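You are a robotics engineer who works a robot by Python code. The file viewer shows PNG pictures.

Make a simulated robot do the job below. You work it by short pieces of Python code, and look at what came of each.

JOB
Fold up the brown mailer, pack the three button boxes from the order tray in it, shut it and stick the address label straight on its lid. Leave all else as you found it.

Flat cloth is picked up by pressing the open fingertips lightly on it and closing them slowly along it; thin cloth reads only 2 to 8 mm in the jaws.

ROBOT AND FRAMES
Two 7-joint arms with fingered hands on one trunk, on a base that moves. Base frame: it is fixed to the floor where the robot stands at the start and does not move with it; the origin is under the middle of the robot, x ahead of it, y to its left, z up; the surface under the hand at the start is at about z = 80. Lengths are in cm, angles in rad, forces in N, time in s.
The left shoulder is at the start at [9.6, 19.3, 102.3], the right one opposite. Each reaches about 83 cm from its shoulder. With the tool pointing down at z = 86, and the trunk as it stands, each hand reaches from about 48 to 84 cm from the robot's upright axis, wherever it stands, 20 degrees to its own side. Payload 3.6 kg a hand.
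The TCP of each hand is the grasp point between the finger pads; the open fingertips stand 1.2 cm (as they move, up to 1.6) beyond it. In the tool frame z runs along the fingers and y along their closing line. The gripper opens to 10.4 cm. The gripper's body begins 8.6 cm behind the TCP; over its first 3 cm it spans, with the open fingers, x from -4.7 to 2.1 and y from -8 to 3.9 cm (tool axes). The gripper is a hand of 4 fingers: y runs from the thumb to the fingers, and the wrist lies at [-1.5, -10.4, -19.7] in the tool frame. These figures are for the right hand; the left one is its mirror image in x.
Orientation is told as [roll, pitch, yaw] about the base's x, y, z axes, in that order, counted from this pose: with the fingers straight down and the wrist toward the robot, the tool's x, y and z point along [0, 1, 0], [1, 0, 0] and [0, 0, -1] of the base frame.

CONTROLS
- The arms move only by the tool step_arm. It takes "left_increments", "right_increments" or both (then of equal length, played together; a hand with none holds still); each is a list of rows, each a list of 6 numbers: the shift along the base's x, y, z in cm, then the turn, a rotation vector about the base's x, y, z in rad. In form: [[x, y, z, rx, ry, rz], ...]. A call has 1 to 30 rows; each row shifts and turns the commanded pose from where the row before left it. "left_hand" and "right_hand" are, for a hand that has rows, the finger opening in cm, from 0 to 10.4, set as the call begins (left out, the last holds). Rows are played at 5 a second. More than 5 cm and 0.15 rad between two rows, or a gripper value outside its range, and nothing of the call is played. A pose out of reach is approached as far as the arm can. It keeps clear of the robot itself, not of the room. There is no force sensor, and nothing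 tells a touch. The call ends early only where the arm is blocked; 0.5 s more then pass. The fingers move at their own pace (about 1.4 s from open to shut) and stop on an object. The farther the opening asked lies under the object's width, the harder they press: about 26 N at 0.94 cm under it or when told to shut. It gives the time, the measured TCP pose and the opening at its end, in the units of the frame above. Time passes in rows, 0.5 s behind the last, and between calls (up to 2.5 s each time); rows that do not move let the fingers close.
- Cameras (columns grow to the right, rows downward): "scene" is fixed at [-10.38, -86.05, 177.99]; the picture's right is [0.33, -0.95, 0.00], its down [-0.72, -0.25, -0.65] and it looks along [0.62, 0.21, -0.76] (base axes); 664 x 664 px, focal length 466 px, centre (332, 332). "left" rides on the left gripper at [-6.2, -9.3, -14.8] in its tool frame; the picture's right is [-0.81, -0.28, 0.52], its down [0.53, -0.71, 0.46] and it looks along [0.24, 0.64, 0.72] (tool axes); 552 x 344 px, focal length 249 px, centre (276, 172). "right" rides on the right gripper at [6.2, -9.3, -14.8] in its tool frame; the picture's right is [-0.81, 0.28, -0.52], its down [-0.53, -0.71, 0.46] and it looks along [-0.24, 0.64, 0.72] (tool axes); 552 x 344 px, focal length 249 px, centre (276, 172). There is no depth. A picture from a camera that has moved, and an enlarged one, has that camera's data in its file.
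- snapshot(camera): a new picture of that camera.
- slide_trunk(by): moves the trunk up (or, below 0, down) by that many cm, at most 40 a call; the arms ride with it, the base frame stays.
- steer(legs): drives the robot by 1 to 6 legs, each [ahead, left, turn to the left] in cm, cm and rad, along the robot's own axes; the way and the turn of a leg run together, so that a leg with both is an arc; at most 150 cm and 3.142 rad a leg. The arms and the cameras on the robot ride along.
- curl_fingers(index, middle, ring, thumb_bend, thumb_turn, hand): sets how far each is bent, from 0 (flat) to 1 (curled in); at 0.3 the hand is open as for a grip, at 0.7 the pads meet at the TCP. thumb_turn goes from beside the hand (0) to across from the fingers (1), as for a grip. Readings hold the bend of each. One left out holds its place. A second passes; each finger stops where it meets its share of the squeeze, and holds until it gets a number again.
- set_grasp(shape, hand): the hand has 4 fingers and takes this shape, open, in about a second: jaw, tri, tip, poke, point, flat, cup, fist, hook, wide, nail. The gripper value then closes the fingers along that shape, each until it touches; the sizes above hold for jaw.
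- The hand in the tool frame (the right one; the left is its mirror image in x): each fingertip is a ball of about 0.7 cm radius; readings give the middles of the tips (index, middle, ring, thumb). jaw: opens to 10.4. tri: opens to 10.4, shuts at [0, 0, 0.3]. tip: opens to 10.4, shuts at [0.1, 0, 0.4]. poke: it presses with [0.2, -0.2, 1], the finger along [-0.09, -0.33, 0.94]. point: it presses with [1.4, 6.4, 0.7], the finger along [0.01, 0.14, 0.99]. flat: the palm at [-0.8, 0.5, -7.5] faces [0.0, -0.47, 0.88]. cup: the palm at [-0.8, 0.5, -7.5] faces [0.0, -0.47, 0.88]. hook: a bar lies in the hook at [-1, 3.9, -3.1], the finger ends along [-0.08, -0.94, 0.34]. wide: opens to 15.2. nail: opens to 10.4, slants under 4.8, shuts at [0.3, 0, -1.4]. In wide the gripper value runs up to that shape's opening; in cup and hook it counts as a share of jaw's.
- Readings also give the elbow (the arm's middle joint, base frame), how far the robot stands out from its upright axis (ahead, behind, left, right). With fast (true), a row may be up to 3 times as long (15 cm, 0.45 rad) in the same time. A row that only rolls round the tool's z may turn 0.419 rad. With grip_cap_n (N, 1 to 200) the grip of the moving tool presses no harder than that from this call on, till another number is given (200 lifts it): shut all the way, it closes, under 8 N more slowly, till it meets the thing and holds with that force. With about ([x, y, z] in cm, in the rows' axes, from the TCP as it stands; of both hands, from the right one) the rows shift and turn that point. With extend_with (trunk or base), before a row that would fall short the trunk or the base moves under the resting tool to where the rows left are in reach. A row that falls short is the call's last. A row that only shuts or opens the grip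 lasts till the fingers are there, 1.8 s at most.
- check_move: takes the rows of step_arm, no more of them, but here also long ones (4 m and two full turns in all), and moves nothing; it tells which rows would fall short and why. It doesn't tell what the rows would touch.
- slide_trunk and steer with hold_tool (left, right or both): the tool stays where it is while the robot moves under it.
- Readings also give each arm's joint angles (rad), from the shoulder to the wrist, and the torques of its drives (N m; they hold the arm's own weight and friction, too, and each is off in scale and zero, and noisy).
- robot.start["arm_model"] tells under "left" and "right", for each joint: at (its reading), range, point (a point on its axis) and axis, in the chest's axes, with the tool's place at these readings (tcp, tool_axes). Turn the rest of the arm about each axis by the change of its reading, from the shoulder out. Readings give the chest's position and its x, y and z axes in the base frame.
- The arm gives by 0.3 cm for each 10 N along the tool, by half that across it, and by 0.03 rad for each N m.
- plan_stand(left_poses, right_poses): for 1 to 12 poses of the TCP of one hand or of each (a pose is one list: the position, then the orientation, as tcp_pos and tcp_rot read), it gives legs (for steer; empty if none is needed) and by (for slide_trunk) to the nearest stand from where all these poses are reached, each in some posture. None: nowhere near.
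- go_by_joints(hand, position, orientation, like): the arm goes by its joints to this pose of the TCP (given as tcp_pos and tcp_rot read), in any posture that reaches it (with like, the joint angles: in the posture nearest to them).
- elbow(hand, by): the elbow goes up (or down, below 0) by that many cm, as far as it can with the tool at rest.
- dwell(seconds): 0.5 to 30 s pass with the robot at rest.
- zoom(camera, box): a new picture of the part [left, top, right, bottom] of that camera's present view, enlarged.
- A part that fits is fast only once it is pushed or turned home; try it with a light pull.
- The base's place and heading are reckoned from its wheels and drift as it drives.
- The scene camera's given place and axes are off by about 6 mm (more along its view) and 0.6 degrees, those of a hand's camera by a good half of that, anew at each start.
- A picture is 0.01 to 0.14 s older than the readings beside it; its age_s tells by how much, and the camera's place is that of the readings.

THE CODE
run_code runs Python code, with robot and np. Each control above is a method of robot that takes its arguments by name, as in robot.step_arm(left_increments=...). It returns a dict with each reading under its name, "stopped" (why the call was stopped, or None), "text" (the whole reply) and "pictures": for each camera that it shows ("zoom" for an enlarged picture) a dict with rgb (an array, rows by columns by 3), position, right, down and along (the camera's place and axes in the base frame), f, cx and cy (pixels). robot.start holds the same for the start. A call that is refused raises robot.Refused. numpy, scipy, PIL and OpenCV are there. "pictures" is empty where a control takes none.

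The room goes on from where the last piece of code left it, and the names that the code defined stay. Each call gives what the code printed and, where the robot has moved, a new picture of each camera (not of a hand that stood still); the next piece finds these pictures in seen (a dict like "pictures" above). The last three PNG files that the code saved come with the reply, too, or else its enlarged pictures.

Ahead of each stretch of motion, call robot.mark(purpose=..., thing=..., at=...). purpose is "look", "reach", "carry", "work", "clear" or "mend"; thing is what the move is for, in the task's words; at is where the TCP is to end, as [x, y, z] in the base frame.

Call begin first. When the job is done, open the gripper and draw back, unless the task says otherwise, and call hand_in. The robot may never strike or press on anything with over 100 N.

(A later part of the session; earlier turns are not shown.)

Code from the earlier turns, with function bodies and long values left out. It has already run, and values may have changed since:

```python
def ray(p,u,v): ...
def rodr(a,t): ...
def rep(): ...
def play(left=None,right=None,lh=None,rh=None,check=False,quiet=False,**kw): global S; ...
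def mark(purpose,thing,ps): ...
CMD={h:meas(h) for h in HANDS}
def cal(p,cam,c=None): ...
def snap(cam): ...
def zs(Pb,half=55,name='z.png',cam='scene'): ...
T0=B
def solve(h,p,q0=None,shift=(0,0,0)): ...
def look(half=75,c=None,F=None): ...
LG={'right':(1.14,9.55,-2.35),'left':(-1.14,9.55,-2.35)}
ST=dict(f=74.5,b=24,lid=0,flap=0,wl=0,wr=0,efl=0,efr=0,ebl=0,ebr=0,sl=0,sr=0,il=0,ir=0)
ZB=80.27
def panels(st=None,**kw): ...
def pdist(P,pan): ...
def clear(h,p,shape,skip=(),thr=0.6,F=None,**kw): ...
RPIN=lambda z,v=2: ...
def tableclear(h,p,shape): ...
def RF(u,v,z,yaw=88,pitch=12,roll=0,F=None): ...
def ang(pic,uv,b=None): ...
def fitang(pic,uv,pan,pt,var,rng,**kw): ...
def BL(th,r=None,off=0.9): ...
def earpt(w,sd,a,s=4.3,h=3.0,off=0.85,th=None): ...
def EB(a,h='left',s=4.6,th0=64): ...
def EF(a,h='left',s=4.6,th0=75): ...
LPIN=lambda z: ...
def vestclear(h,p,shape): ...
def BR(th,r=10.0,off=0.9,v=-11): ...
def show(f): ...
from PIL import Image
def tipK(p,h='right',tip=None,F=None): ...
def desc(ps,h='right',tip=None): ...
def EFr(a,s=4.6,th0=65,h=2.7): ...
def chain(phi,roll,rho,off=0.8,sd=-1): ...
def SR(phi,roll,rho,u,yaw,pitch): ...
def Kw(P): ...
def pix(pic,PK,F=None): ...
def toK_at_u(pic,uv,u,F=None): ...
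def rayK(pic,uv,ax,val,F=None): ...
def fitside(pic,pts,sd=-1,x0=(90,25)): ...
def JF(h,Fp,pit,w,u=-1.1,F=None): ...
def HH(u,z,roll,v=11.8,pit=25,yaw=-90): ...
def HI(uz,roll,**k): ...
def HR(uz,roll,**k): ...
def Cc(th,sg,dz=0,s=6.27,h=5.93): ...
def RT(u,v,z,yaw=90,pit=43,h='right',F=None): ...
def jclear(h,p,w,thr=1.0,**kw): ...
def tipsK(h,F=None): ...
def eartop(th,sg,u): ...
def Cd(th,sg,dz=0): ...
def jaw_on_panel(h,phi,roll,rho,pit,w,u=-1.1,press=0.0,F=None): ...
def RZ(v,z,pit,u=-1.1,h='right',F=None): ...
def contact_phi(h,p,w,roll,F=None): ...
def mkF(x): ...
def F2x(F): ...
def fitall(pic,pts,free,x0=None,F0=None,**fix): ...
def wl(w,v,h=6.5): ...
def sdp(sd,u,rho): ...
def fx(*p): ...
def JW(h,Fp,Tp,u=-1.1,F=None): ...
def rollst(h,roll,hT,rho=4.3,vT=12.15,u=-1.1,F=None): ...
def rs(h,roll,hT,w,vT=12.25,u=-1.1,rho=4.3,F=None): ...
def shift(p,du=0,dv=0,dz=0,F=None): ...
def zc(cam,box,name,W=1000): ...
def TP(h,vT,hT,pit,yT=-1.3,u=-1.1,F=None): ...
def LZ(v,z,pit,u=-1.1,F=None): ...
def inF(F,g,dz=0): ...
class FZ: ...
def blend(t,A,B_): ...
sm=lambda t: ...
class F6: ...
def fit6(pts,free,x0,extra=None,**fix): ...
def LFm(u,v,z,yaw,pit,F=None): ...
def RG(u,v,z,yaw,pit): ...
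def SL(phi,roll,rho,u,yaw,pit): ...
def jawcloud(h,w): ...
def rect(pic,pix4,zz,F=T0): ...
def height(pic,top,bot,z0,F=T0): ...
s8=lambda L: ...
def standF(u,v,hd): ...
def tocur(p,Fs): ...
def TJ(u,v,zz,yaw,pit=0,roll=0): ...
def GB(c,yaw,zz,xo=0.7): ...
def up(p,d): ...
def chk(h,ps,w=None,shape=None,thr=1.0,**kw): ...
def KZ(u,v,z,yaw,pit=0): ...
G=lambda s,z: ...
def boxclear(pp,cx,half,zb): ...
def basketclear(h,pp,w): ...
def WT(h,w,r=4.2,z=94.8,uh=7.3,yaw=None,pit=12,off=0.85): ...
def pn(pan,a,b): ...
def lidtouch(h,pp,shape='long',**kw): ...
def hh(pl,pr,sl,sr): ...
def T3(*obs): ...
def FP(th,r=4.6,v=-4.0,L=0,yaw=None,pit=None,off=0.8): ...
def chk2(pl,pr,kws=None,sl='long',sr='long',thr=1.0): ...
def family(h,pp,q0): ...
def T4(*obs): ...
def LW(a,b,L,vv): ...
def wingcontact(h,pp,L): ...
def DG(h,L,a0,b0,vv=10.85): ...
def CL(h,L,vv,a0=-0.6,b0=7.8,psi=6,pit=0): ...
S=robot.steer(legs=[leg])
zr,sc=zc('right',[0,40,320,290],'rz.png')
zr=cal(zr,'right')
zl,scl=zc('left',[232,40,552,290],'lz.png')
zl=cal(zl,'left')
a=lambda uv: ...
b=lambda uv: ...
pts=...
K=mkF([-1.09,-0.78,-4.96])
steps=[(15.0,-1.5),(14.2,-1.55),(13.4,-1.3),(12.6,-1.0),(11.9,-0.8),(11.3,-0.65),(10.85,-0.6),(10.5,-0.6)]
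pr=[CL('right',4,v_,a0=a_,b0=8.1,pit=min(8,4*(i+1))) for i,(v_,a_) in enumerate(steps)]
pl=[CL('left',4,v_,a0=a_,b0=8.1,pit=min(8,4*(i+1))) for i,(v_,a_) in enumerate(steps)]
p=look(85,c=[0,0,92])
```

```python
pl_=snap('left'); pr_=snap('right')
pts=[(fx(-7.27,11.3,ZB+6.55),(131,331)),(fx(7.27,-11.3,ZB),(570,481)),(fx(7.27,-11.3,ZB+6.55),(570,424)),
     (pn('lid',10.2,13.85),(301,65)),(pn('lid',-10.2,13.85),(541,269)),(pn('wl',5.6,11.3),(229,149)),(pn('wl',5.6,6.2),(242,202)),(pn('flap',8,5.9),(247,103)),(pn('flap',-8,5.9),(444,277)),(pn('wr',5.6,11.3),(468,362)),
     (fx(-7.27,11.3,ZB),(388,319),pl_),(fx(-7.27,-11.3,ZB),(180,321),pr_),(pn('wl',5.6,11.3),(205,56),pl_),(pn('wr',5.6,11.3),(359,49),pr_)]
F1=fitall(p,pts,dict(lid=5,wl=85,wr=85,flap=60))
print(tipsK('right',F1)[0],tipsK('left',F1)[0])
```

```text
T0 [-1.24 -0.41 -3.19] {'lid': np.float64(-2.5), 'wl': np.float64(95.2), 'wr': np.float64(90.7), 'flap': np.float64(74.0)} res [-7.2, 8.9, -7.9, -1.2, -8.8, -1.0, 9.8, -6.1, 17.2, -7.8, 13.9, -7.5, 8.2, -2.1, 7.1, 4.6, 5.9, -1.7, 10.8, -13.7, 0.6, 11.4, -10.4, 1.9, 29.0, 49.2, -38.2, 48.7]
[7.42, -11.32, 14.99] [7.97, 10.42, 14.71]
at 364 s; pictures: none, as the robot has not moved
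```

```python
F1=fitall(p,pts[:-2],dict(lid=5,wl=85,wr=85,flap=60))
print(tipsK('right',F1)[0],tipsK('left',F1)[0])
zr,sc=zc('right',[200,0,420,190],'rz.png'); zl,scl=zc('left',[130,0,350,190],'lz.png')
pz=zs(T0.l(K.w([6,-11,95])),25,'z2.png')
```

```text
T0 [-0.77 -0.62 -3.6 ] {'lid': np.float64(3.4), 'wl': np.float64(87.2), 'wr': np.float64(93.2), 'flap': np.float64(59.4)} res [1.7, 4.6, -0.6, -3.0, -1.1, -2.8, 0.4, 3.6, 6.3, 5.5, 0.0, -0.9, 1.8, -0.8, -0.3, 1.4, -1.7, -2.1, -0.2, 0.2, -2.4, 3.3, -6.2, -2.6]
[7.02, -11.1, 14.99] [7.42, 10.64, 14.71]
at 364 s; pictures: rz.png, lz.png, z2.png
```

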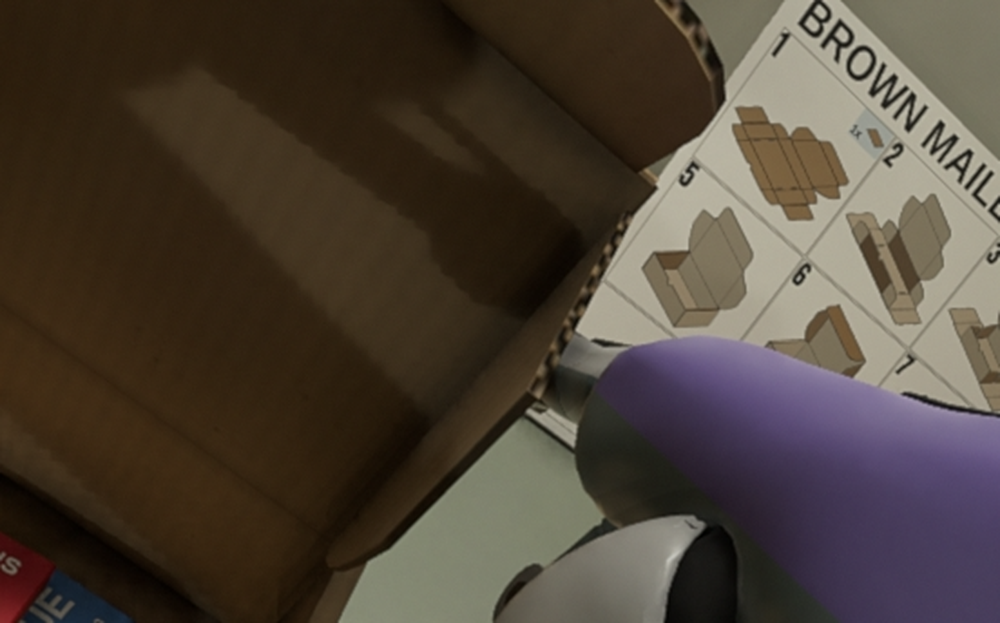

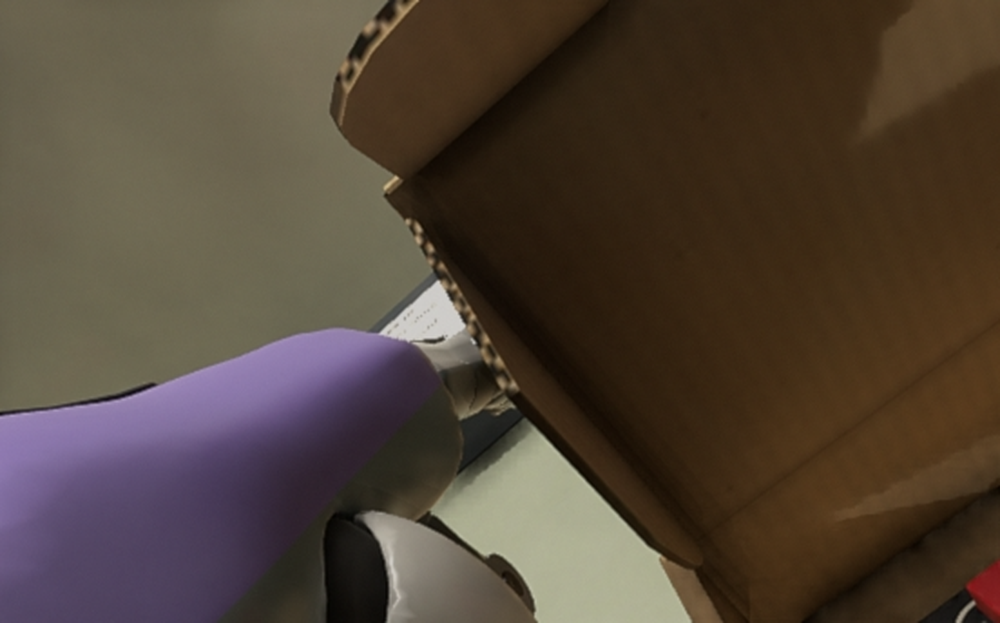

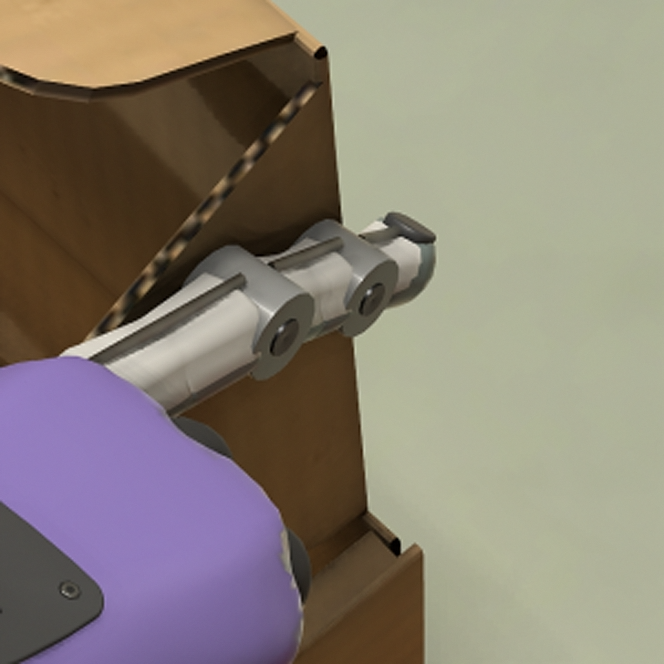

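```python
K=mkF([-1.0,-0.72,-4.7])
seq=[(4,8.1,10.25),(5,7.85,10.15),(9,7.8,10.15),(14,7.8,10.15),(19,7.8,10.15),(25,7.8,10.15),(31,7.8,10.15),(37,7.8,10.15)]
pr=[CL('right',L,v_,a0=-0.65,b0=b_,pit=8) for L,b_,v_ in seq]
pl=[CL('left',L,v_,a0=-0.65,b0=b_,pit=8) for L,b_,v_ in seq]
print(solve('left',pl[-1],np.array(S['left_joint angles'])),solve('right',pr[-1],np.array(S['right_joint angles'])))
print(clear('right',pr[-1],'lt',thr=1.0,wr=88,wl=88,lid=35))
mark('work','lid of the brown mailer',pr)
play(left=pl,right=pr)
p=look(85,c=[0,0,92])
print(tipsK('right')[0],tipsK('left')[0])
```

```text
(array([ 1.98,  0.95, -1.41,  2.37,  0.75, -1.44,  1.32]), np.float64(0.0011969752695157219), array([-23.49,  44.21, 105.75])) (array([ 1.97,  0.94, -1.4 ,  2.36,  0.75, -1.44,  1.31]), np.float64(0.0011501155960576403), array([-30.62, -41.33, 105.49]))
{'lid': (-0.8, 48), 'wr': (-0.8, 46), 'flap': (0.5, 3)}
t 365.6 stopped None
left fingers open 11.27 tcp [-5.53 12.4  89.78] err [ 0.09  0.46 -0.06] rerr [-0.83 -0.11  1.72] elb [-23.31  44.43 105.34]
   idx [ 3.8   9.83 94.63] thb [-7.25 12.61 89.28] tool [-1.15, 10.21, -3.4] [-0.05, -1.78, 0.25] q [ 1.96  0.96 -1.4   2.37  0.75 -1.45  1.34]
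right fingers open 8.81 tcp [ -7.52 -12.72  90.22] err [ 0.1  -0.26  0.38] rerr [ 0.69 -0.99 -1.58] elb [-30.73 -41.42 105.21]
   idx [  1.42 -11.86  93.88] thb [ -8.06 -12.5   90.11] tool [0.94, 9.4, -2.21] [0.21, -0.55, 0.03] q [ 1.95  0.95 -1.38  2.37  0.73 -1.46  1.33]
[3.32, -10.91, 13.61] [3.92, 10.91, 14.36]
at 366 s; pictures: scene, right, left, z1.png
```

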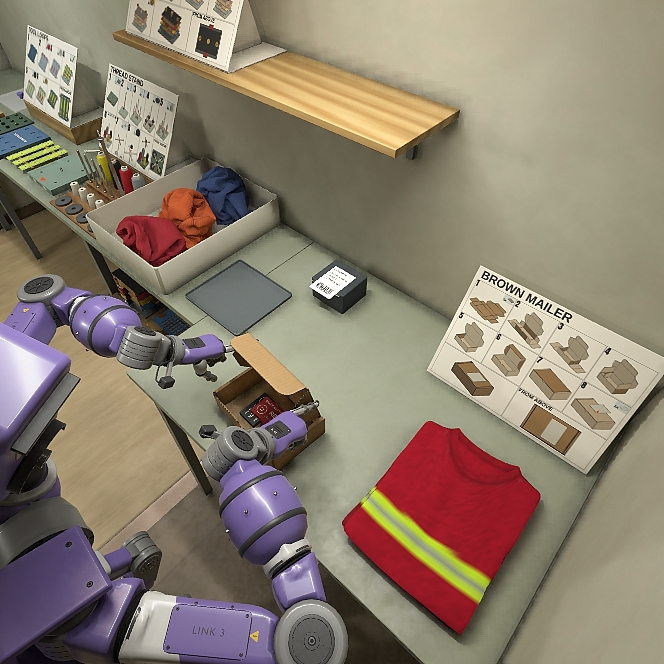

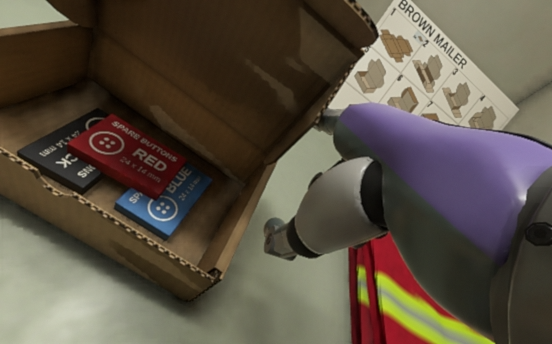

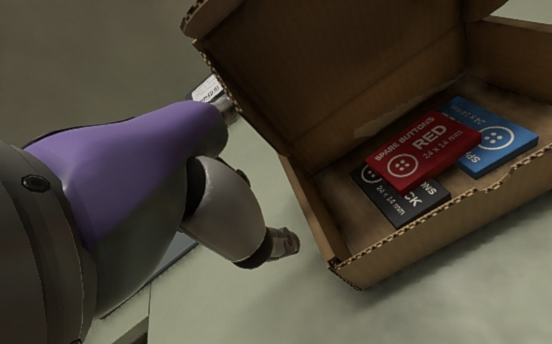

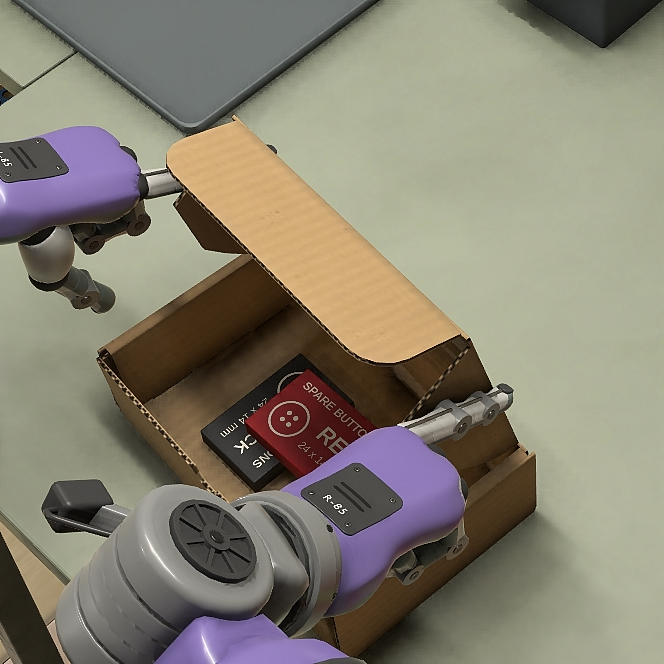

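```python
pl_=snap('left'); pr_=snap('right')
pts=[(fx(-7.27,11.3,ZB+6.55),(98,351)),(fx(7.27,-11.3,ZB),(536,508)),(fx(7.27,-11.3,ZB+6.55),(536,453)),(fx(-7.27,11.3,ZB),(117,407)),
     (pn('lid',10.2,13.85),(235,116)),(pn('lid',-10.2,13.85),(470,338)),(pn('wl',5.6,11.3),(174,205)),(pn('wl',5.6,6.2),(205,250)),(pn('flap',8,5.9),(178,181)),(pn('flap',-8,5.9),(362,359)),(pn('wr',5.6,11.3),(406,424)),
     (fx(-7.27,11.3,ZB),(362,291),pl_),(fx(-7.27,-11.3,ZB),(189,302),pr_)]
F1=fitall(p,pts,dict(lid=15,wl=85,wr=85,flap=60))
print(tipsK('right',F1)[0],tipsK('left',F1)[0])
print(S['left_joint torques'],S['right_joint torques'])
zr,sc=zc('right',[210,70,370,220],'rz.png'); zl,scl=zc('left',[190,70,350,220],'lz.png')
pz=zs(T0.l(F1.w([5,-11,91])),25,'z2.png')
```

```text
T0 [-2.91 -0.35 -4.91] {'lid': np.float64(13.6), 'wl': np.float64(91.0), 'wr': np.float64(92.7), 'flap': np.float64(65.8)} res [1.7, 4.2, 1.0, -0.7, -0.8, -1.8, 3.5, 6.4, 2.6, -0.0, 5.0, -2.6, 3.3, -0.9, 1.2, -3.8, -5.8, -2.3, -4.1, 1.8, -3.3, 3.0, -2.0, 2.8, -2.0, -1.8]
[5.3, -11.1, 13.61] [5.81, 10.72, 14.36]
[15.2, -4.06, 7.24, 1.79, -0.07, 3.18, -0.85] [9.88, -4.52, 3.15, 2.59, 0.65, 2.1, -0.38]
at 366 s; pictures: rz.png, lz.png, z2.png
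```

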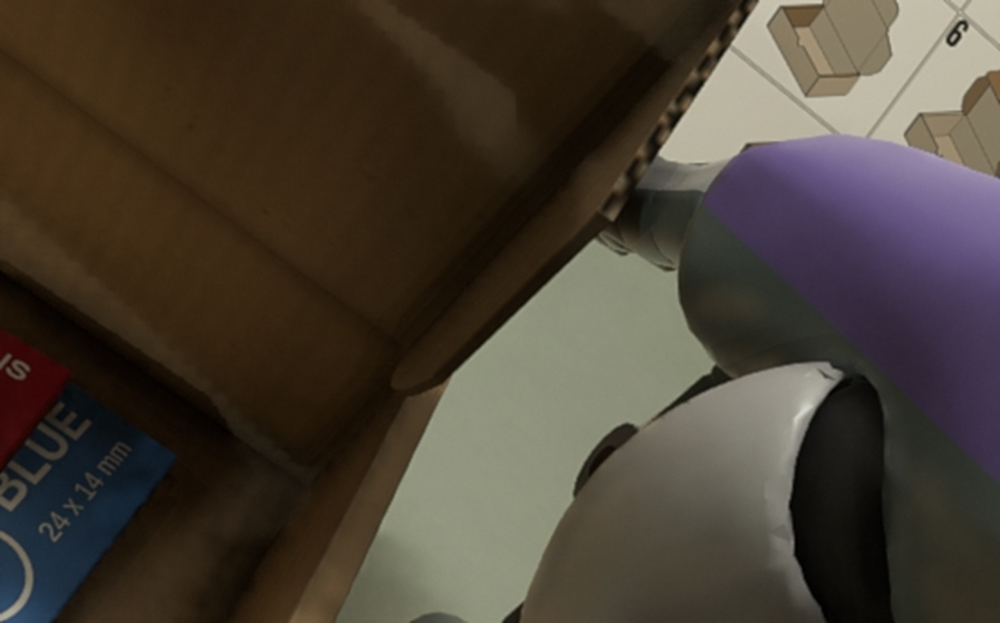

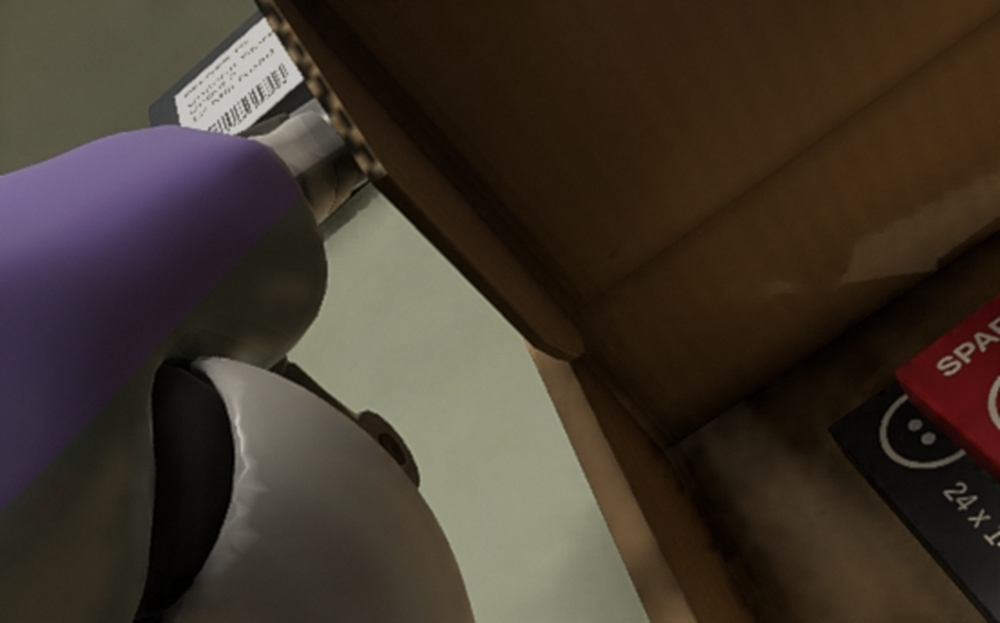

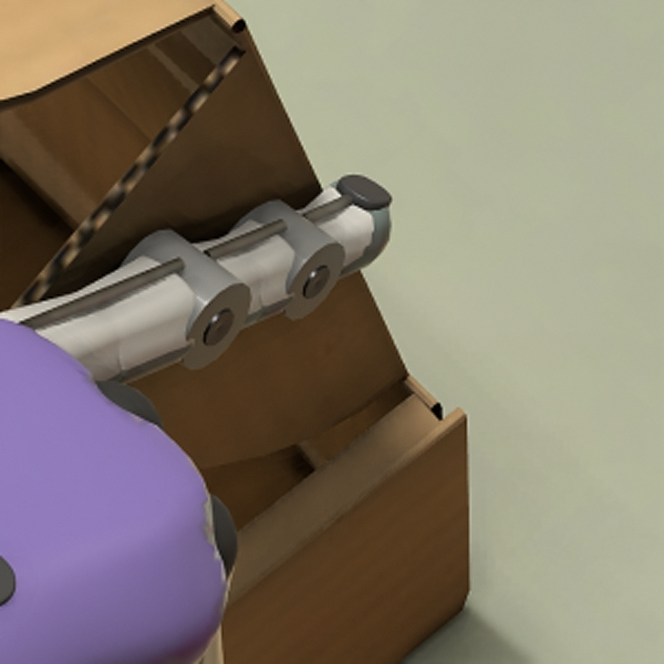

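```python
x=F2x(F1); K=mkF([x[0]-0.05,x[1]-0.1,x[2]]); ST.update(lid=13.6,wl=91,wr=92,flap=61)
def corot(pp,dL,bias=0.0,L=None,extra=0.0):
    ax=K.R@np.array([0,-1.0,0]); c=K.w((7.32,0,ZB+6.5)); Rm=rodr(ax,np.radians(dL))
    return (c+Rm@(pp[0]-c),Rm@pp[1])
for dL in (0,10,26):
    t=corot(CMD['right'],dL); print(np.round(tipK(t,'right',LG['right']),1),np.round(K.l(t[0]+t[1]@np.array([-1.5,-10.4,-19.7])),1))
robot.mark(purpose='mend',thing='lid of the brown mailer',at=[float(t) for t in CMD['right'][0]])
C0=dict(CMD)
S=robot.steer(legs=[[-8,0,0]],hold_tool='both')
rep()
x_,y_,hd=S['robot x, y, heading']; print(T0.l((x_,y_,0)),np.degrees(hd-T0.yaw))
p=look(85,c=[0,0,92])
print(tipsK('right')[0],tipsK('left')[0])
```

```text
[  5.3 -10.2  93.5] [-16.4 -15.3 107.9]
[  4.2 -10.2  93. ] [-19.7 -15.3 103.5]
[  2.6 -10.2  91.9] [-23.3 -15.3  95.4]
t 368.6 stopped None
left fingers open 10.7 tcp [-5.37 12.39 89.71] err [ 0.25  0.45 -0.13] rerr [-0.51  0.07  1.59] elb [-29.14  42.83 105.46]
   idx [ 3.73  9.76 93.78] thb [-7.08 12.61 89.21] tool [-1.2, 9.87, -2.71] [-0.05, -1.78, 0.25] q [ 2.    0.86 -1.4   2.06  0.79 -1.32  1.18]
right fingers open 9.0 tcp [ -7.56 -12.87  89.94] err [ 0.07 -0.42  0.1 ] rerr [ 0.46 -0.48 -1.85] elb [-36.22 -38.54 105.22]
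   idx [  1.61 -11.74  93.75] thb [ -8.09 -12.66  89.83] tool [1.25, 9.61, -2.41] [0.21, -0.55, 0.03] q [ 2.    0.85 -1.4   2.06  0.79 -1.32  1.18]
[-63.57   4.52   0.  ] -5.026642455157146
[5.51, -10.85, 13.48] [5.78, 10.74, 13.51]
at 369 s; pictures: scene, left, z1.png
```

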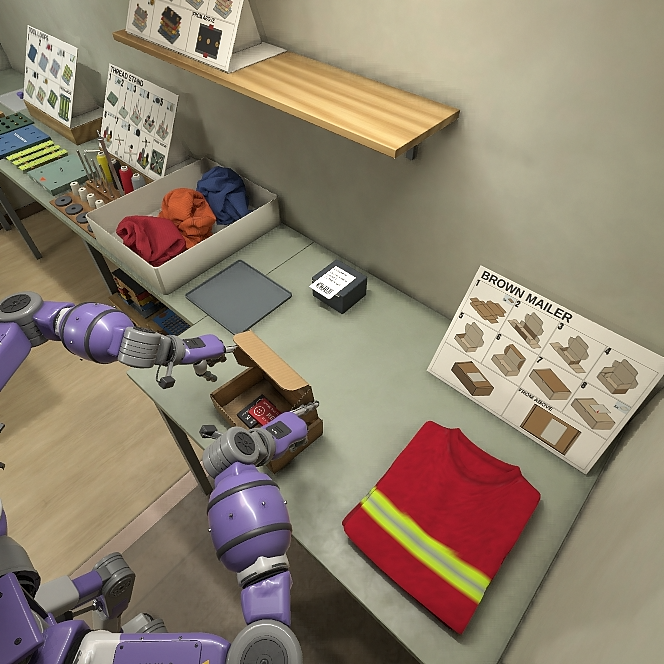

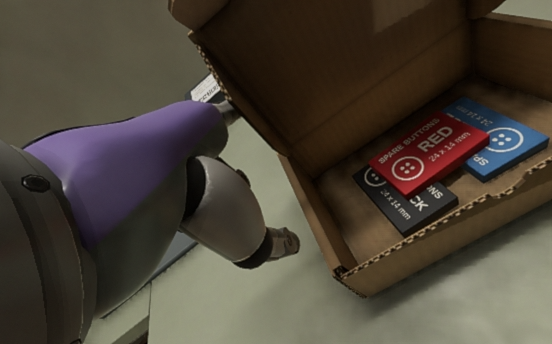

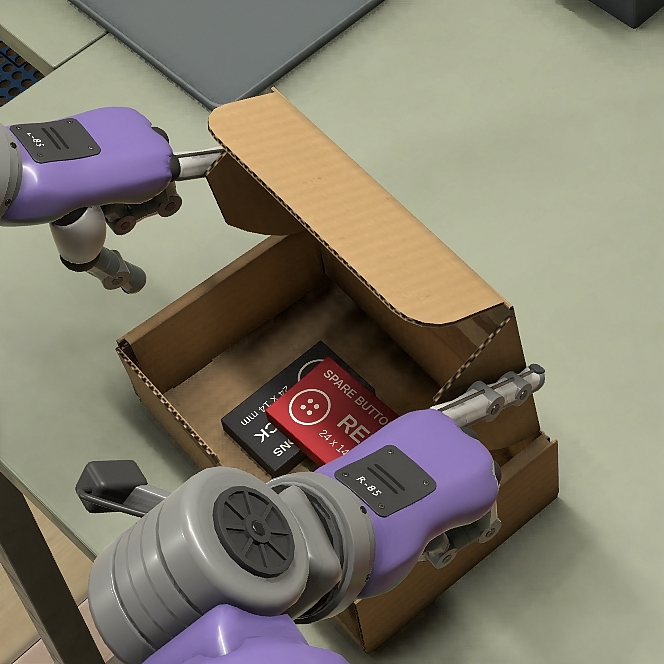

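```python
pl_=snap('left'); pr_=snap('right')
pts=[(fx(-7.27,11.3,ZB+6.55),(117,342)),(fx(7.27,-11.3,ZB),(558,498)),(fx(7.27,-11.3,ZB+6.55),(558,442)),(fx(-7.27,-11.3,ZB),(366,651)),
     (pn('lid',10.2,13.85),(274,88)),(pn('lid',-10.2,13.85),(511,306)),(pn('wl',5.6,11.3),(206,177)),(pn('wl',5.6,6.2),(228,226)),(pn('flap',8,5.9),(218,140)),(pn('flap',-8,5.9),(405,320)),(pn('wr',5.6,11.3),(437,400))]
F1=fitall(p,pts,dict(lid=10,wl=85,wr=85,flap=60))
print(tipsK('right',F1)[0],tipsK('left',F1)[0])
F2=fitall(p,[(fx(-7.27,11.3,ZB),(366,297),pl_),(fx(-7.27,11.3,ZB+6.55),(334,274),pl_)]+pts[:0],{},F0=F1) if False else None
Image.fromarray(np.vstack([pl_['rgb'],pr_['rgb']])).resize((1104,1376),Image.LANCZOS).save('rz.png')
print(pix(pl_,(-7.27,11.3,ZB),F1),pix(pr_,(-7.27,-11.3,ZB),F1))
```

```text
T0 [-3.76 -0.31 -4.73] {'lid': np.float64(7.9), 'wl': np.float64(90.5), 'wr': np.float64(91.5), 'flap': np.float64(62.1)} res [1.8, 2.8, 0.3, -1.7, -2.1, -1.7, 1.4, 5.1, 1.3, 1.5, 3.3, 1.4, 2.2, -2.1, 2.5, -2.8, -6.0, -1.6, -4.7, -0.8, 0.7, -0.7]
[6.29, -10.95, 13.48] [6.63, 10.65, 13.51]
[365.75 302.53] [180.9  309.55]
at 369 s; pictures: rz.png
```

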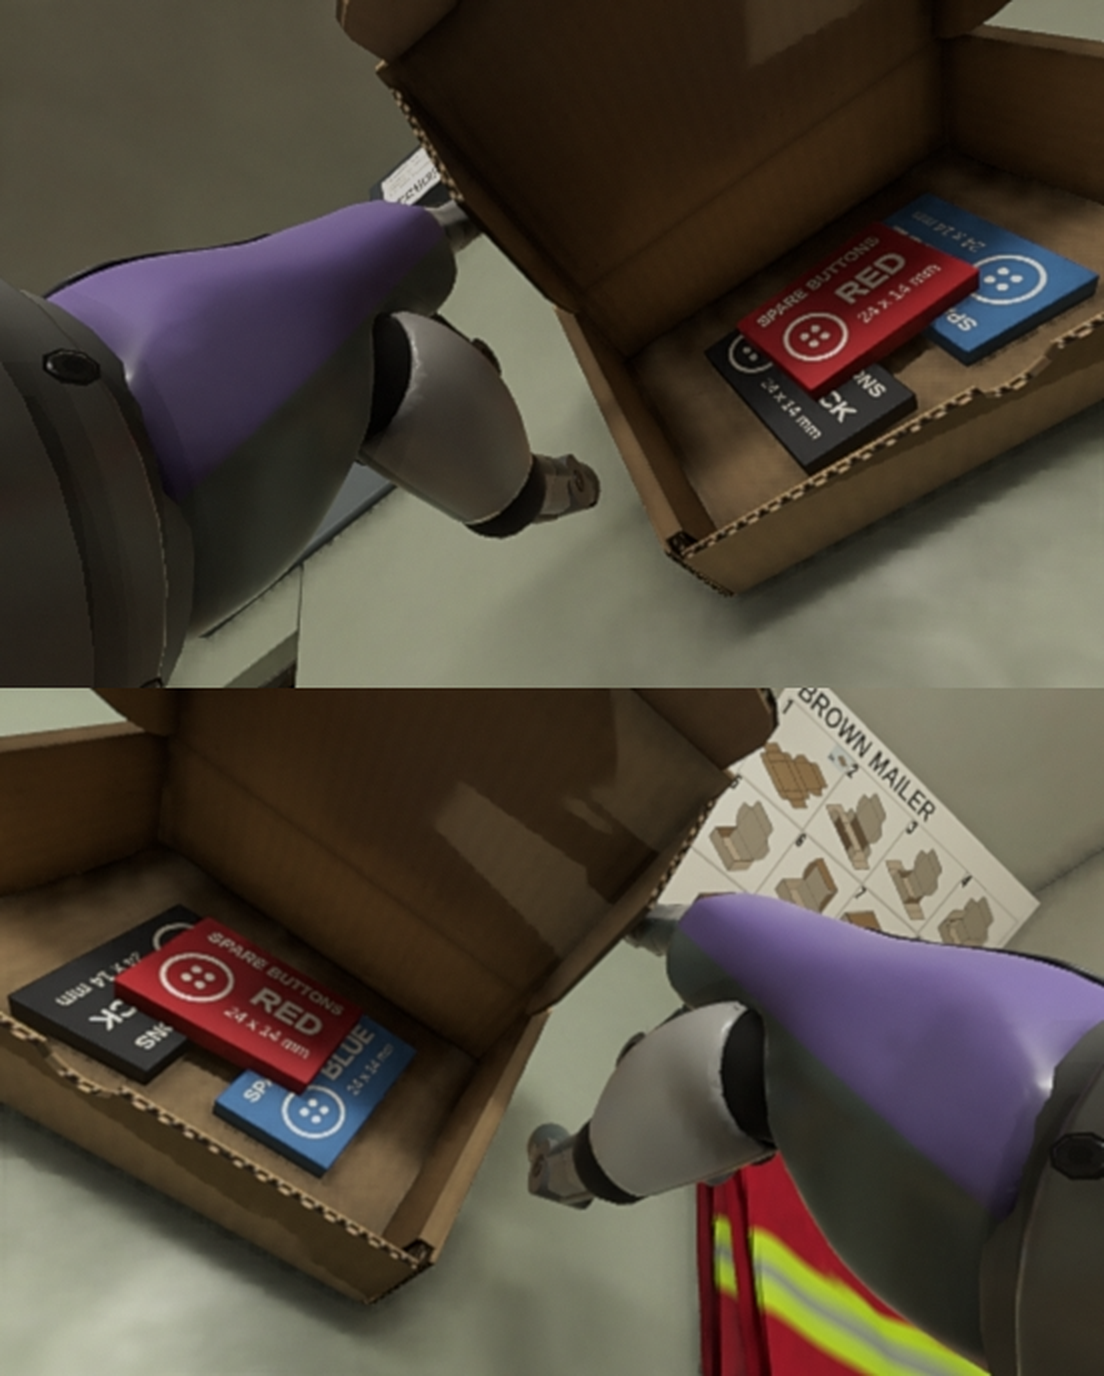

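```python
x=F2x(F1); K=mkF([x[0]-0.15,x[1]-0.15,x[2]]); ST.update(lid=8)
print(tipK(CMD['right'],'right',LG['right']),tipK(CMD['left'],'left',LG['left']))
seq=[(8,6.5,9.95,11),(12,6.1,9.9,17),(17,5.9,9.9,23),(23,5.8,9.9,29),(29,5.7,9.9,34),(35,5.7,9.9,37)]
pr=[CL('right',L,v_,a0=0.0,b0=b_,pit=p_) for L,b_,v_,p_ in seq]
pl=[CL('left',L,v_,a0=0.0,b0=b_,pit=p_) for L,b_,v_,p_ in seq]
chk2(pl,pr,[dict(lid=s_[0]) for s_ in seq],sl='lt',sr='lt',thr=0.8)
print([tableclear('right',pp,'lt') for pp in pr])
```

```text
[  6.25 -10.17  93.5 ] [ 6.24 10.13 93.5 ]
0 [ 7. 10. 93.] 0.0 104 {'lid': (-0.8, 49), 'wl': (-0.8, 46)} | [  7. -10.  93.] 0.0 104 {'lid': (-0.8, 49), 'wr': (-0.9, 46)} 8.3
1 [ 6. 10. 93.] 0.0 103 {'efl': (0.4, 40), 'lid': (-0.8, 49), 'wl': (-0.9, 45), 'sl': (-0.0, 40), 'il': (0.6, 40)} | [  6. -10.  93.] 0.0 103 {'efr': (0.4, 40), 'lid': (-0.8, 49), 'wr': (-0.8, 46), 'sr': (-0.0, 40), 'ir': (0.6, 40)} 8.3
2 [ 6. 10. 92.] 0.0 101 {'efl': (0.1, 40), 'lid': (-0.8, 49), 'wl': (-0.8, 45), 'sl': (-0.1, 40), 'il': (0.5, 40)} | [  6. -10.  92.] 0.0 101 {'efr': (0.1, 40), 'lid': (-0.8, 49), 'wr': (-0.8, 46), 'sr': (-0.1, 40), 'ir': (0.5, 40)} 8.5
3 [ 5. 10. 92.] 0.0 100 {'f': (-0.4, 36), 'efl': (-0.3, 36), 'lid': (-0.8, 49), 'wl': (-0.8, 45), 'sl': (-0.6, 36), 'il': (0.1, 36)} | [  5. -10.  92.] 0.0 100 {'f': (-0.4, 36), 'efr': (-0.3, 36), 'lid': (-0.8, 49), 'wr': (-0.8, 46), 'sr': (-0.6, 36), 'ir': (0.1, 36)} 8.6
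4 [ 5. 10. 92.] 0.0 98 {'f': (-0.6, 36), 'efl': (-0.6, 36), 'lid': (-0.8, 49), 'wl': (-0.8, 45), 'sl': (-0.8, 36), 'il': (-0.0, 36)} | [  5. -10.  92.] 0.0 98 {'f': (-0.6, 36), 'efr': (-0.6, 36), 'lid': (-0.8, 49), 'wr': (-0.8, 46), 'sr': (-0.8, 36), 'ir': (-0.0, 36)} 8.6
5 [ 4. 10. 92.] 0.0 97 {'f': (-0.5, 36), 'efl': (-0.5, 36), 'lid': (-0.7, 49), 'wl': (-0.8, 45), 'sl': (-0.7, 36), 'il': (0.1, 36)} | [  4. -10.  92.] 0.0 97 {'f': (-0.5, 36), 'efr': (-0.5, 36), 'lid': (-0.7, 49), 'wr': (-0.8, 46), 'sr': (-0.7, 36), 'ir': (0.1, 36)} 8.6
[ 1.64  0.9  -1.52  2.17 -0.21 -1.17  1.58] [ 1.64  0.89 -1.52  2.16 -0.21 -1.16  1.57]
[7.8, 6.3, 5.0, 3.8, 2.8, 2.1]
at 369 s; pictures: none, as the robot has not moved
```

```python
seq=[(8,0.0,6.9,10.9,8),(7,-0.1,7.2,11.8,11),(6,-0.5,8.2,12.5,18),(6,-0.95,9.3,12.6,25),(6,-1.3,10.3,12.3,31),(6,-1.2,10.4,11.6,32),(6,-1.15,10.4,10.9,32),(6,-1.15,10.4,10.25,32)]
pr=[CL('right',L,v_,a0=a_,b0=b_,psi=6+2*min(1,i/4),pit=p_) for i,(L,a_,b_,v_,p_) in enumerate(seq)]
pl=[CL('left',L,v_,a0=a_,b0=b_,psi=6+2*min(1,i/4),pit=p_) for i,(L,a_,b_,v_,p_) in enumerate(seq)]
chk2(pl,pr,[dict(lid=6,wl=w_,wr=w_) for w_ in (85,77,70,68,71,78,83,83)],sl='lt',sr='lt',thr=0.8)
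for pp in pr[:7]: print(wingcontact('right',pp,6))
print('swing')
sw=[(6,10.0,32),(10,9.5,32),(15,9.2,32),(21,9.1,32),(27,9.1,32),(33,9.1,31),(40,9.2,30),(47,9.3,29),(54,9.4,27),(61,9.5,25),(68,9.6,23),(74,9.6,22)]
pr2=[CL('right',L,10.5,a0=-1.15,b0=b_,psi=7,pit=p_) for L,b_,p_ in sw]
pl2=[CL('left',L,10.5,a0=-1.15,b0=b_,psi=7,pit=p_) for L,b_,p_ in sw]
chk2(pl2,pr2,[dict(lid=max(6,s_[0]-3),wl=86,wr=86) for s_ in sw],sl='lt',sr='lt',thr=0.8)
print([tableclear('left',pp,'lt') for pp in pl2])
```

```text
0 [ 7. 11. 94.] 0.0 105 {'lid': (-0.2, 49), 'wl': (-0.2, 49)} | [  7. -11.  94.] 0.0 105 {'lid': (-0.2, 49), 'wr': (-0.2, 49)} 10.1
1 [ 7. 12. 94.] 0.0 105 {'lid': (0.7, 49), 'wl': (0.1, 42)} | [  7. -12.  94.] 0.0 105 {'lid': (0.7, 49), 'wr': (0.1, 42)} 12.4
2 [ 7. 12. 95.] 0.0 104 {'wl': (0.2, 42)} | [  7. -13.  95.] 0.0 104 {'wr': (0.2, 42)} 14.4
3 [ 8. 13. 96.] 0.0 103 {'wl': (0.2, 42)} | [  8. -13.  96.] 0.0 103 {'wr': (0.2, 42)} 15.2
4 [ 8. 12. 97.] 0.0 102 {'wl': (0.4, 42)} | [  8. -12.  97.] 0.0 102 {'wr': (0.4, 42)} 15.1
5 [ 8. 12. 97.] 0.0 102 {'lid': (0.7, 48), 'wl': (0.3, 42)} | [  8. -12.  97.] 0.0 101 {'lid': (0.7, 48), 'wr': (0.3, 42)} 13.7
6 [ 8. 11. 97.] 0.0 101 {'lid': (0.0, 48), 'wl': (-0.0, 46)} | [  8. -11.  97.] 0.0 101 {'lid': (0.0, 48), 'wr': (-0.0, 46)} 12.3
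7 [ 8. 10. 97.] 0.0 101 {'lid': (-0.4, 46), 'wl': (-0.7, 46)} | [  8. -10.  97.] 0.0 101 {'lid': (-0.4, 46), 'wr': (-0.7, 46)} 11.0
[ 1.81  0.92 -1.41  2.13  0.18 -1.1   1.36] [ 1.81  0.91 -1.41  2.12  0.19 -1.09  1.35]
(125.0, 0.0, [0.32, 0.95, 0.03], 0.0, 6.9)
(76.0, 5.8, [-0.18, 0.98, -0.01], 5.6, 9.5)
(67.5, 5.9, [-0.08, 1.0, -0.01], 5.6, 9.8)
(65.5, 6.0, [-0.18, 0.98, -0.01], 5.6, 10.3)
(67.5, 6.5, [-0.14, 0.99, -0.01], 5.6, 10.7)
(75.0, 6.6, [-0.13, 0.99, -0.01], 5.6, 10.6)
(125.0, 1.1, [-0.08, 1.0, -0.01], 0.0, 10.4)
swing
0 [ 8. 10. 97.] 0.0 101 {'lid': (-0.3, 48), 'wl': (-0.4, 46)} | [  8. -10.  97.] 0.0 101 {'lid': (-0.3, 48), 'wr': (-0.4, 46)} 10.6
1 [ 7. 11. 96.] 0.0 101 {'lid': (-0.5, 48), 'wl': (-0.5, 48)} | [  7. -10.  96.] 0.0 101 {'lid': (-0.5, 48), 'wr': (-0.5, 48)} 10.6
2 [ 6. 11. 96.] 0.0 101 {'lid': (-0.5, 48), 'wl': (-0.5, 48)} | [  6. -11.  96.] 0.0 101 {'lid': (-0.5, 48), 'wr': (-0.5, 48)} 10.6
3 [ 5. 10. 96.] 0.0 101 {'lid': (-0.5, 48), 'wl': (-0.5, 48)} | [  5. -10.  96.] 0.0 101 {'lid': (-0.5, 48), 'wr': (-0.5, 48)} 10.6
4 [ 4. 11. 95.] 0.0 101 {'lid': (-0.5, 48), 'wl': (-0.5, 48), 'sl': (0.7, 40)} | [  4. -10.  95.] 0.0 101 {'lid': (-0.5, 48), 'wr': (-0.5, 48), 'sr': (0.7, 40)} 10.6
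5 [ 4. 10. 95.] 0.0 101 {'lid': (-0.5, 48), 'wl': (-0.5, 48), 'sl': (0.6, 40)} | [  4. -10.  95.] 0.0 101 {'lid': (-0.5, 48), 'wr': (-0.5, 48), 'sr': (0.6, 40)} 10.6
6 [ 2. 10. 95.] 0.0 101 {'lid': (-0.5, 48), 'wl': (-0.5, 48), 'sl': (0.5, 40)} | [  2. -11.  95.] 0.0 101 {'lid': (-0.5, 48), 'wr': (-0.5, 48), 'sr': (0.5, 40)} 10.6
7 [ 1. 10. 94.] 0.0 101 {'efl': (0.8, 40), 'lid': (-0.4, 48), 'wl': (-0.4, 46), 'sl': (0.5, 40)} | [  1. -10.  94.] 0.0 101 {'efr': (0.8, 40), 'lid': (-0.4, 48), 'wr': (-0.4, 46), 'sr': (0.5, 40)} 10.6
8 [ 1. 10. 93.] 0.0 101 {'lid': (-0.4, 46), 'wl': (-0.4, 46), 'sl': (0.6, 40)} | [  1. -10.  93.] 0.0 101 {'lid': (-0.4, 46), 'wr': (-0.4, 46), 'sr': (0.6, 40)} 10.6
9 [-0. 11. 93.] 0.0 101 {'lid': (-0.4, 46), 'wl': (-0.4, 46), 'flap': (0.6, 42)} | [ -0. -10.  93.] 0.0 101 {'lid': (-0.4, 46), 'wr': (-0.4, 46), 'flap': (0.6, 42)} 10.6
10 [-1. 10. 92.] 0.0 101 {'lid': (-0.3, 46), 'wl': (-0.3, 46), 'flap': (0.5, 43)} | [ -1. -10.  92.] 0.0 101 {'lid': (-0.3, 46), 'wr': (-0.3, 46), 'flap': (0.5, 43)} 10.5
11 [-1. 10. 91.] 0.0 101 {'lid': (-0.2, 45), 'wl': (-0.2, 45), 'flap': (0.4, 43)} | [ -1. -10.  91.] 0.0 100 {'lid': (-0.2, 45), 'wr': (-0.2, 45), 'flap': (0.4, 43)} 10.5
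[ 1.74  1.01 -1.5   2.41  0.21 -1.31  1.44] [ 1.75  1.   -1.5   2.4   0.21 -1.3   1.43]
[8.1, 7.6, 7.2, 7.0, 6.7, 6.5, 6.2, 5.8, 5.3, 4.8, 4.2, 3.4]
at 369 s; pictures: none, as the robot has not moved
```

```python
mark('mend','lid of the brown mailer',pr)
play(left=pl,right=pr)
p=look(85,c=[0,0,92])
print(tipsK('right')[0],tipsK('left')[0])
pz=zs(T0.l(K.w([5,-11,96])),25,'z2.png')
```

```text
t 370.8 stopped None
left fingers open 10.41 tcp [-1.62 12.01 90.12] err [ 0.26  0.26 -0.05] rerr [-0.43  0.3   0.53] elb [-31.22  44.38 101.48]
   idx [ 5.06  9.74 97.24] thb [-2.98 12.25 88.97] tool [-0.87, 9.7, -2.35] [-0.05, -1.78, 0.25] q [ 1.8   0.92 -1.4   2.12  0.18 -1.1   1.37]
right fingers open 8.84 tcp [ -3.82 -13.11  90.2 ] err [ 0.09 -0.28  0.03] rerr [ 0.94 -0.27 -0.61] elb [-38.78 -40.08 101.27]
   idx [  2.87 -11.94  97.16] thb [ -4.28 -12.92  89.88] tool [0.97, 9.41, -2.26] [0.21, -0.55, 0.03] q [ 1.79  0.92 -1.39  2.12  0.17 -1.09  1.37]
[7.71, -10.88, 16.89] [8.1, 10.9, 16.97]
at 371 s; pictures: scene, right, left, z1.png, z2.png
```

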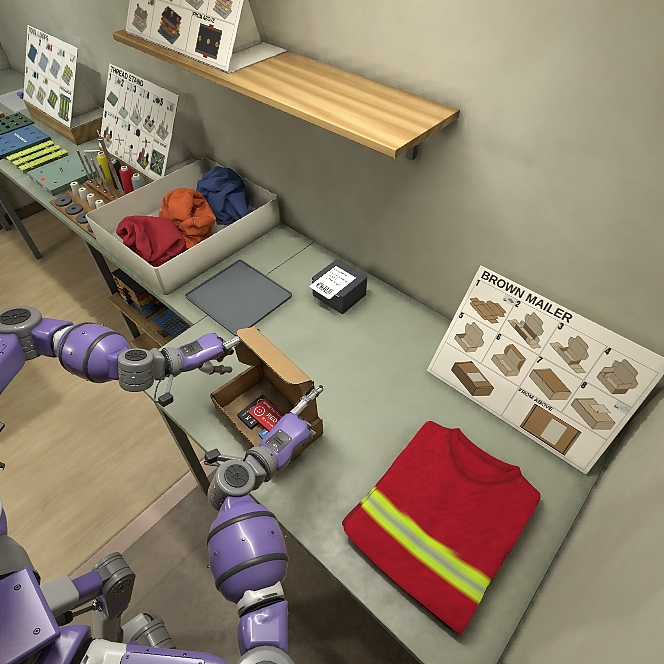

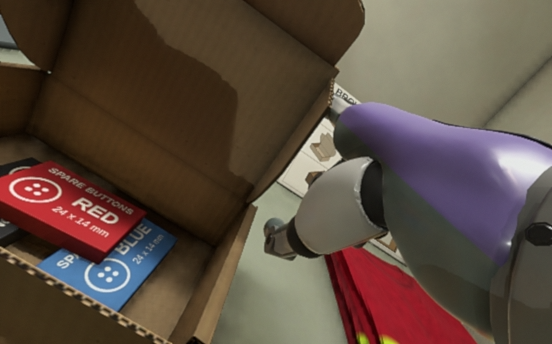

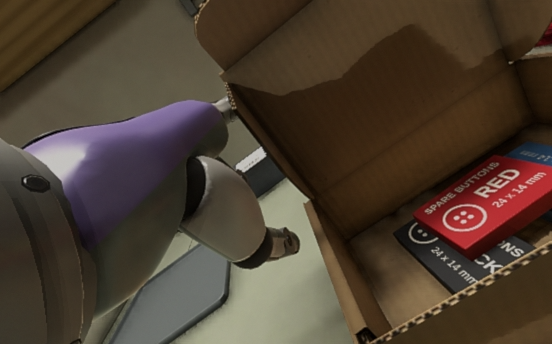

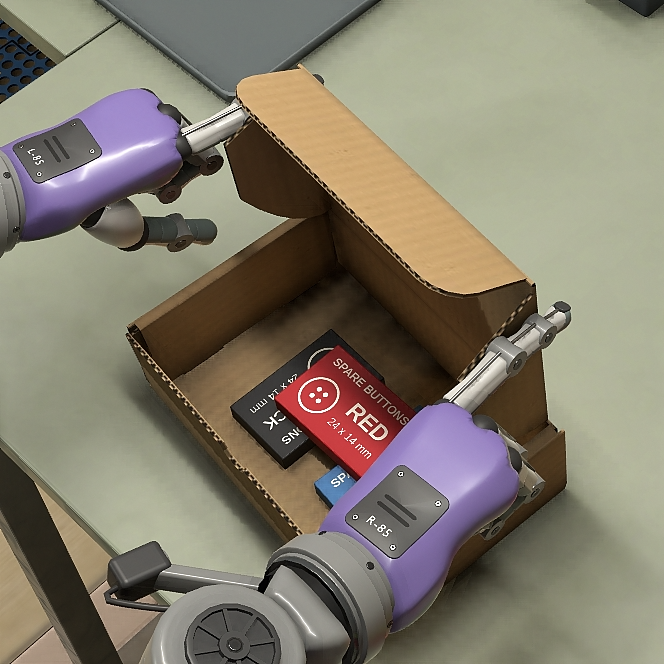

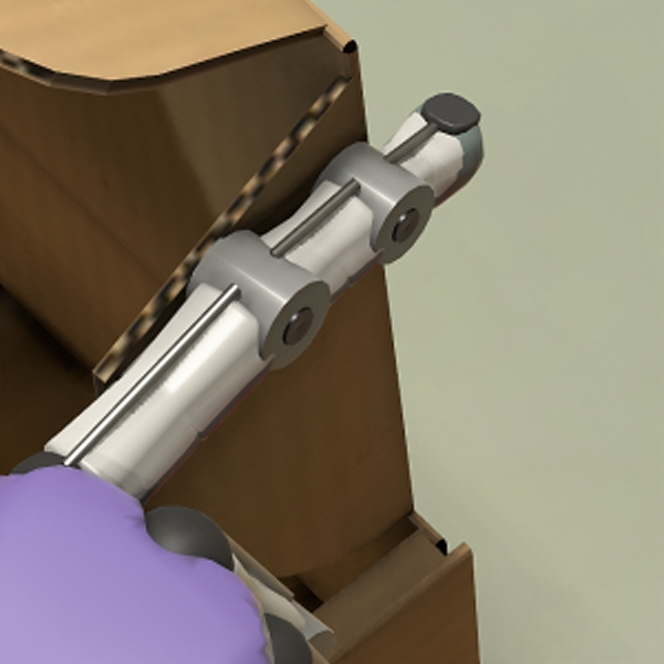

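```python
pts=[(fx(-7.27,11.3,ZB+6.55),(126,328)),(fx(7.27,-11.3,ZB),(565,488)),(fx(7.27,-11.3,ZB+6.55),(565,432)),(fx(-7.27,11.3,ZB),(146,384)),
     (pn('lid',10.2,13.85),(300,64)),(pn('lid',-10.2,13.85),(534,280)),(pn('wl',5.6,11.3),(225,146)),(pn('wl',5.6,6.2),(240,198)),(pn('flap',8,5.9),(244,106)),(pn('flap',-8,5.9),(434,289)),(pn('wr',5.6,11.3),(456,379))]
F1=fitall(p,pts,dict(lid=5,wl=85,wr=85,flap=60))
print(tipsK('right',F1)[0],tipsK('left',F1)[0])
pr=[CL('right',6,v_,a0=-1.15,b0=10.3,psi=8,pit=32) for v_ in (9.9,9.6)]
pl=[CL('left',6,v_,a0=-1.15,b0=10.3,psi=8,pit=32) for v_ in (9.9,9.6)]
mark('work','lid of the brown mailer',pr)
play(left=pl,right=pr)
print(tipsK('right')[0],tipsK('left')[0])
pz=zs(T0.l(K.w([5,-11,96])),25,'z2.png')
```

```text
T0 [-3.93 -0.11 -5.5 ] {'lid': np.float64(3.0), 'wl': np.float64(87.1), 'wr': np.float64(88.9), 'flap': np.float64(61.6)} res [1.5, 2.4, -0.2, -1.0, -2.8, -0.9, 3.0, 4.5, 1.8, 1.7, 3.1, 4.3, 1.2, -2.1, 2.2, -0.9, -3.7, -1.0, -7.8, -3.0, 2.7, -2.9]
[7.9, -11.13, 16.89] [8.0, 10.66, 16.97]
t 372.0 stopped None
left fingers open 10.42 tcp [-1.55 11.68 90.14] err [0.37 0.58 0.07] rerr [-1.14  0.26  1.48] elb [-31.14  43.87 101.35]
   idx [ 4.97  9.53 97.49] thb [-2.91 11.88 88.99] tool [-0.99, 9.66, -2.61] [-0.05, -1.78, 0.25] q [ 1.79  0.9  -1.4   2.12  0.17 -1.12  1.38]
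right fingers open 8.97 tcp [ -3.6  -12.84  90.02] err [ 0.25 -0.65 -0.05] rerr [ 1.76 -0.37 -1.81] elb [-38.69 -39.68 101.02]
   idx [  3.24 -11.83  97.2 ] thb [ -4.06 -12.63  89.71] tool [1.05, 9.63, -2.35] [0.21, -0.55, 0.03] q [ 1.78  0.9  -1.38  2.12  0.16 -1.11  1.39]
[8.07, -10.75, 16.93] [8.03, 10.68, 17.22]
at 372 s; pictures: scene, left, z2.png
```

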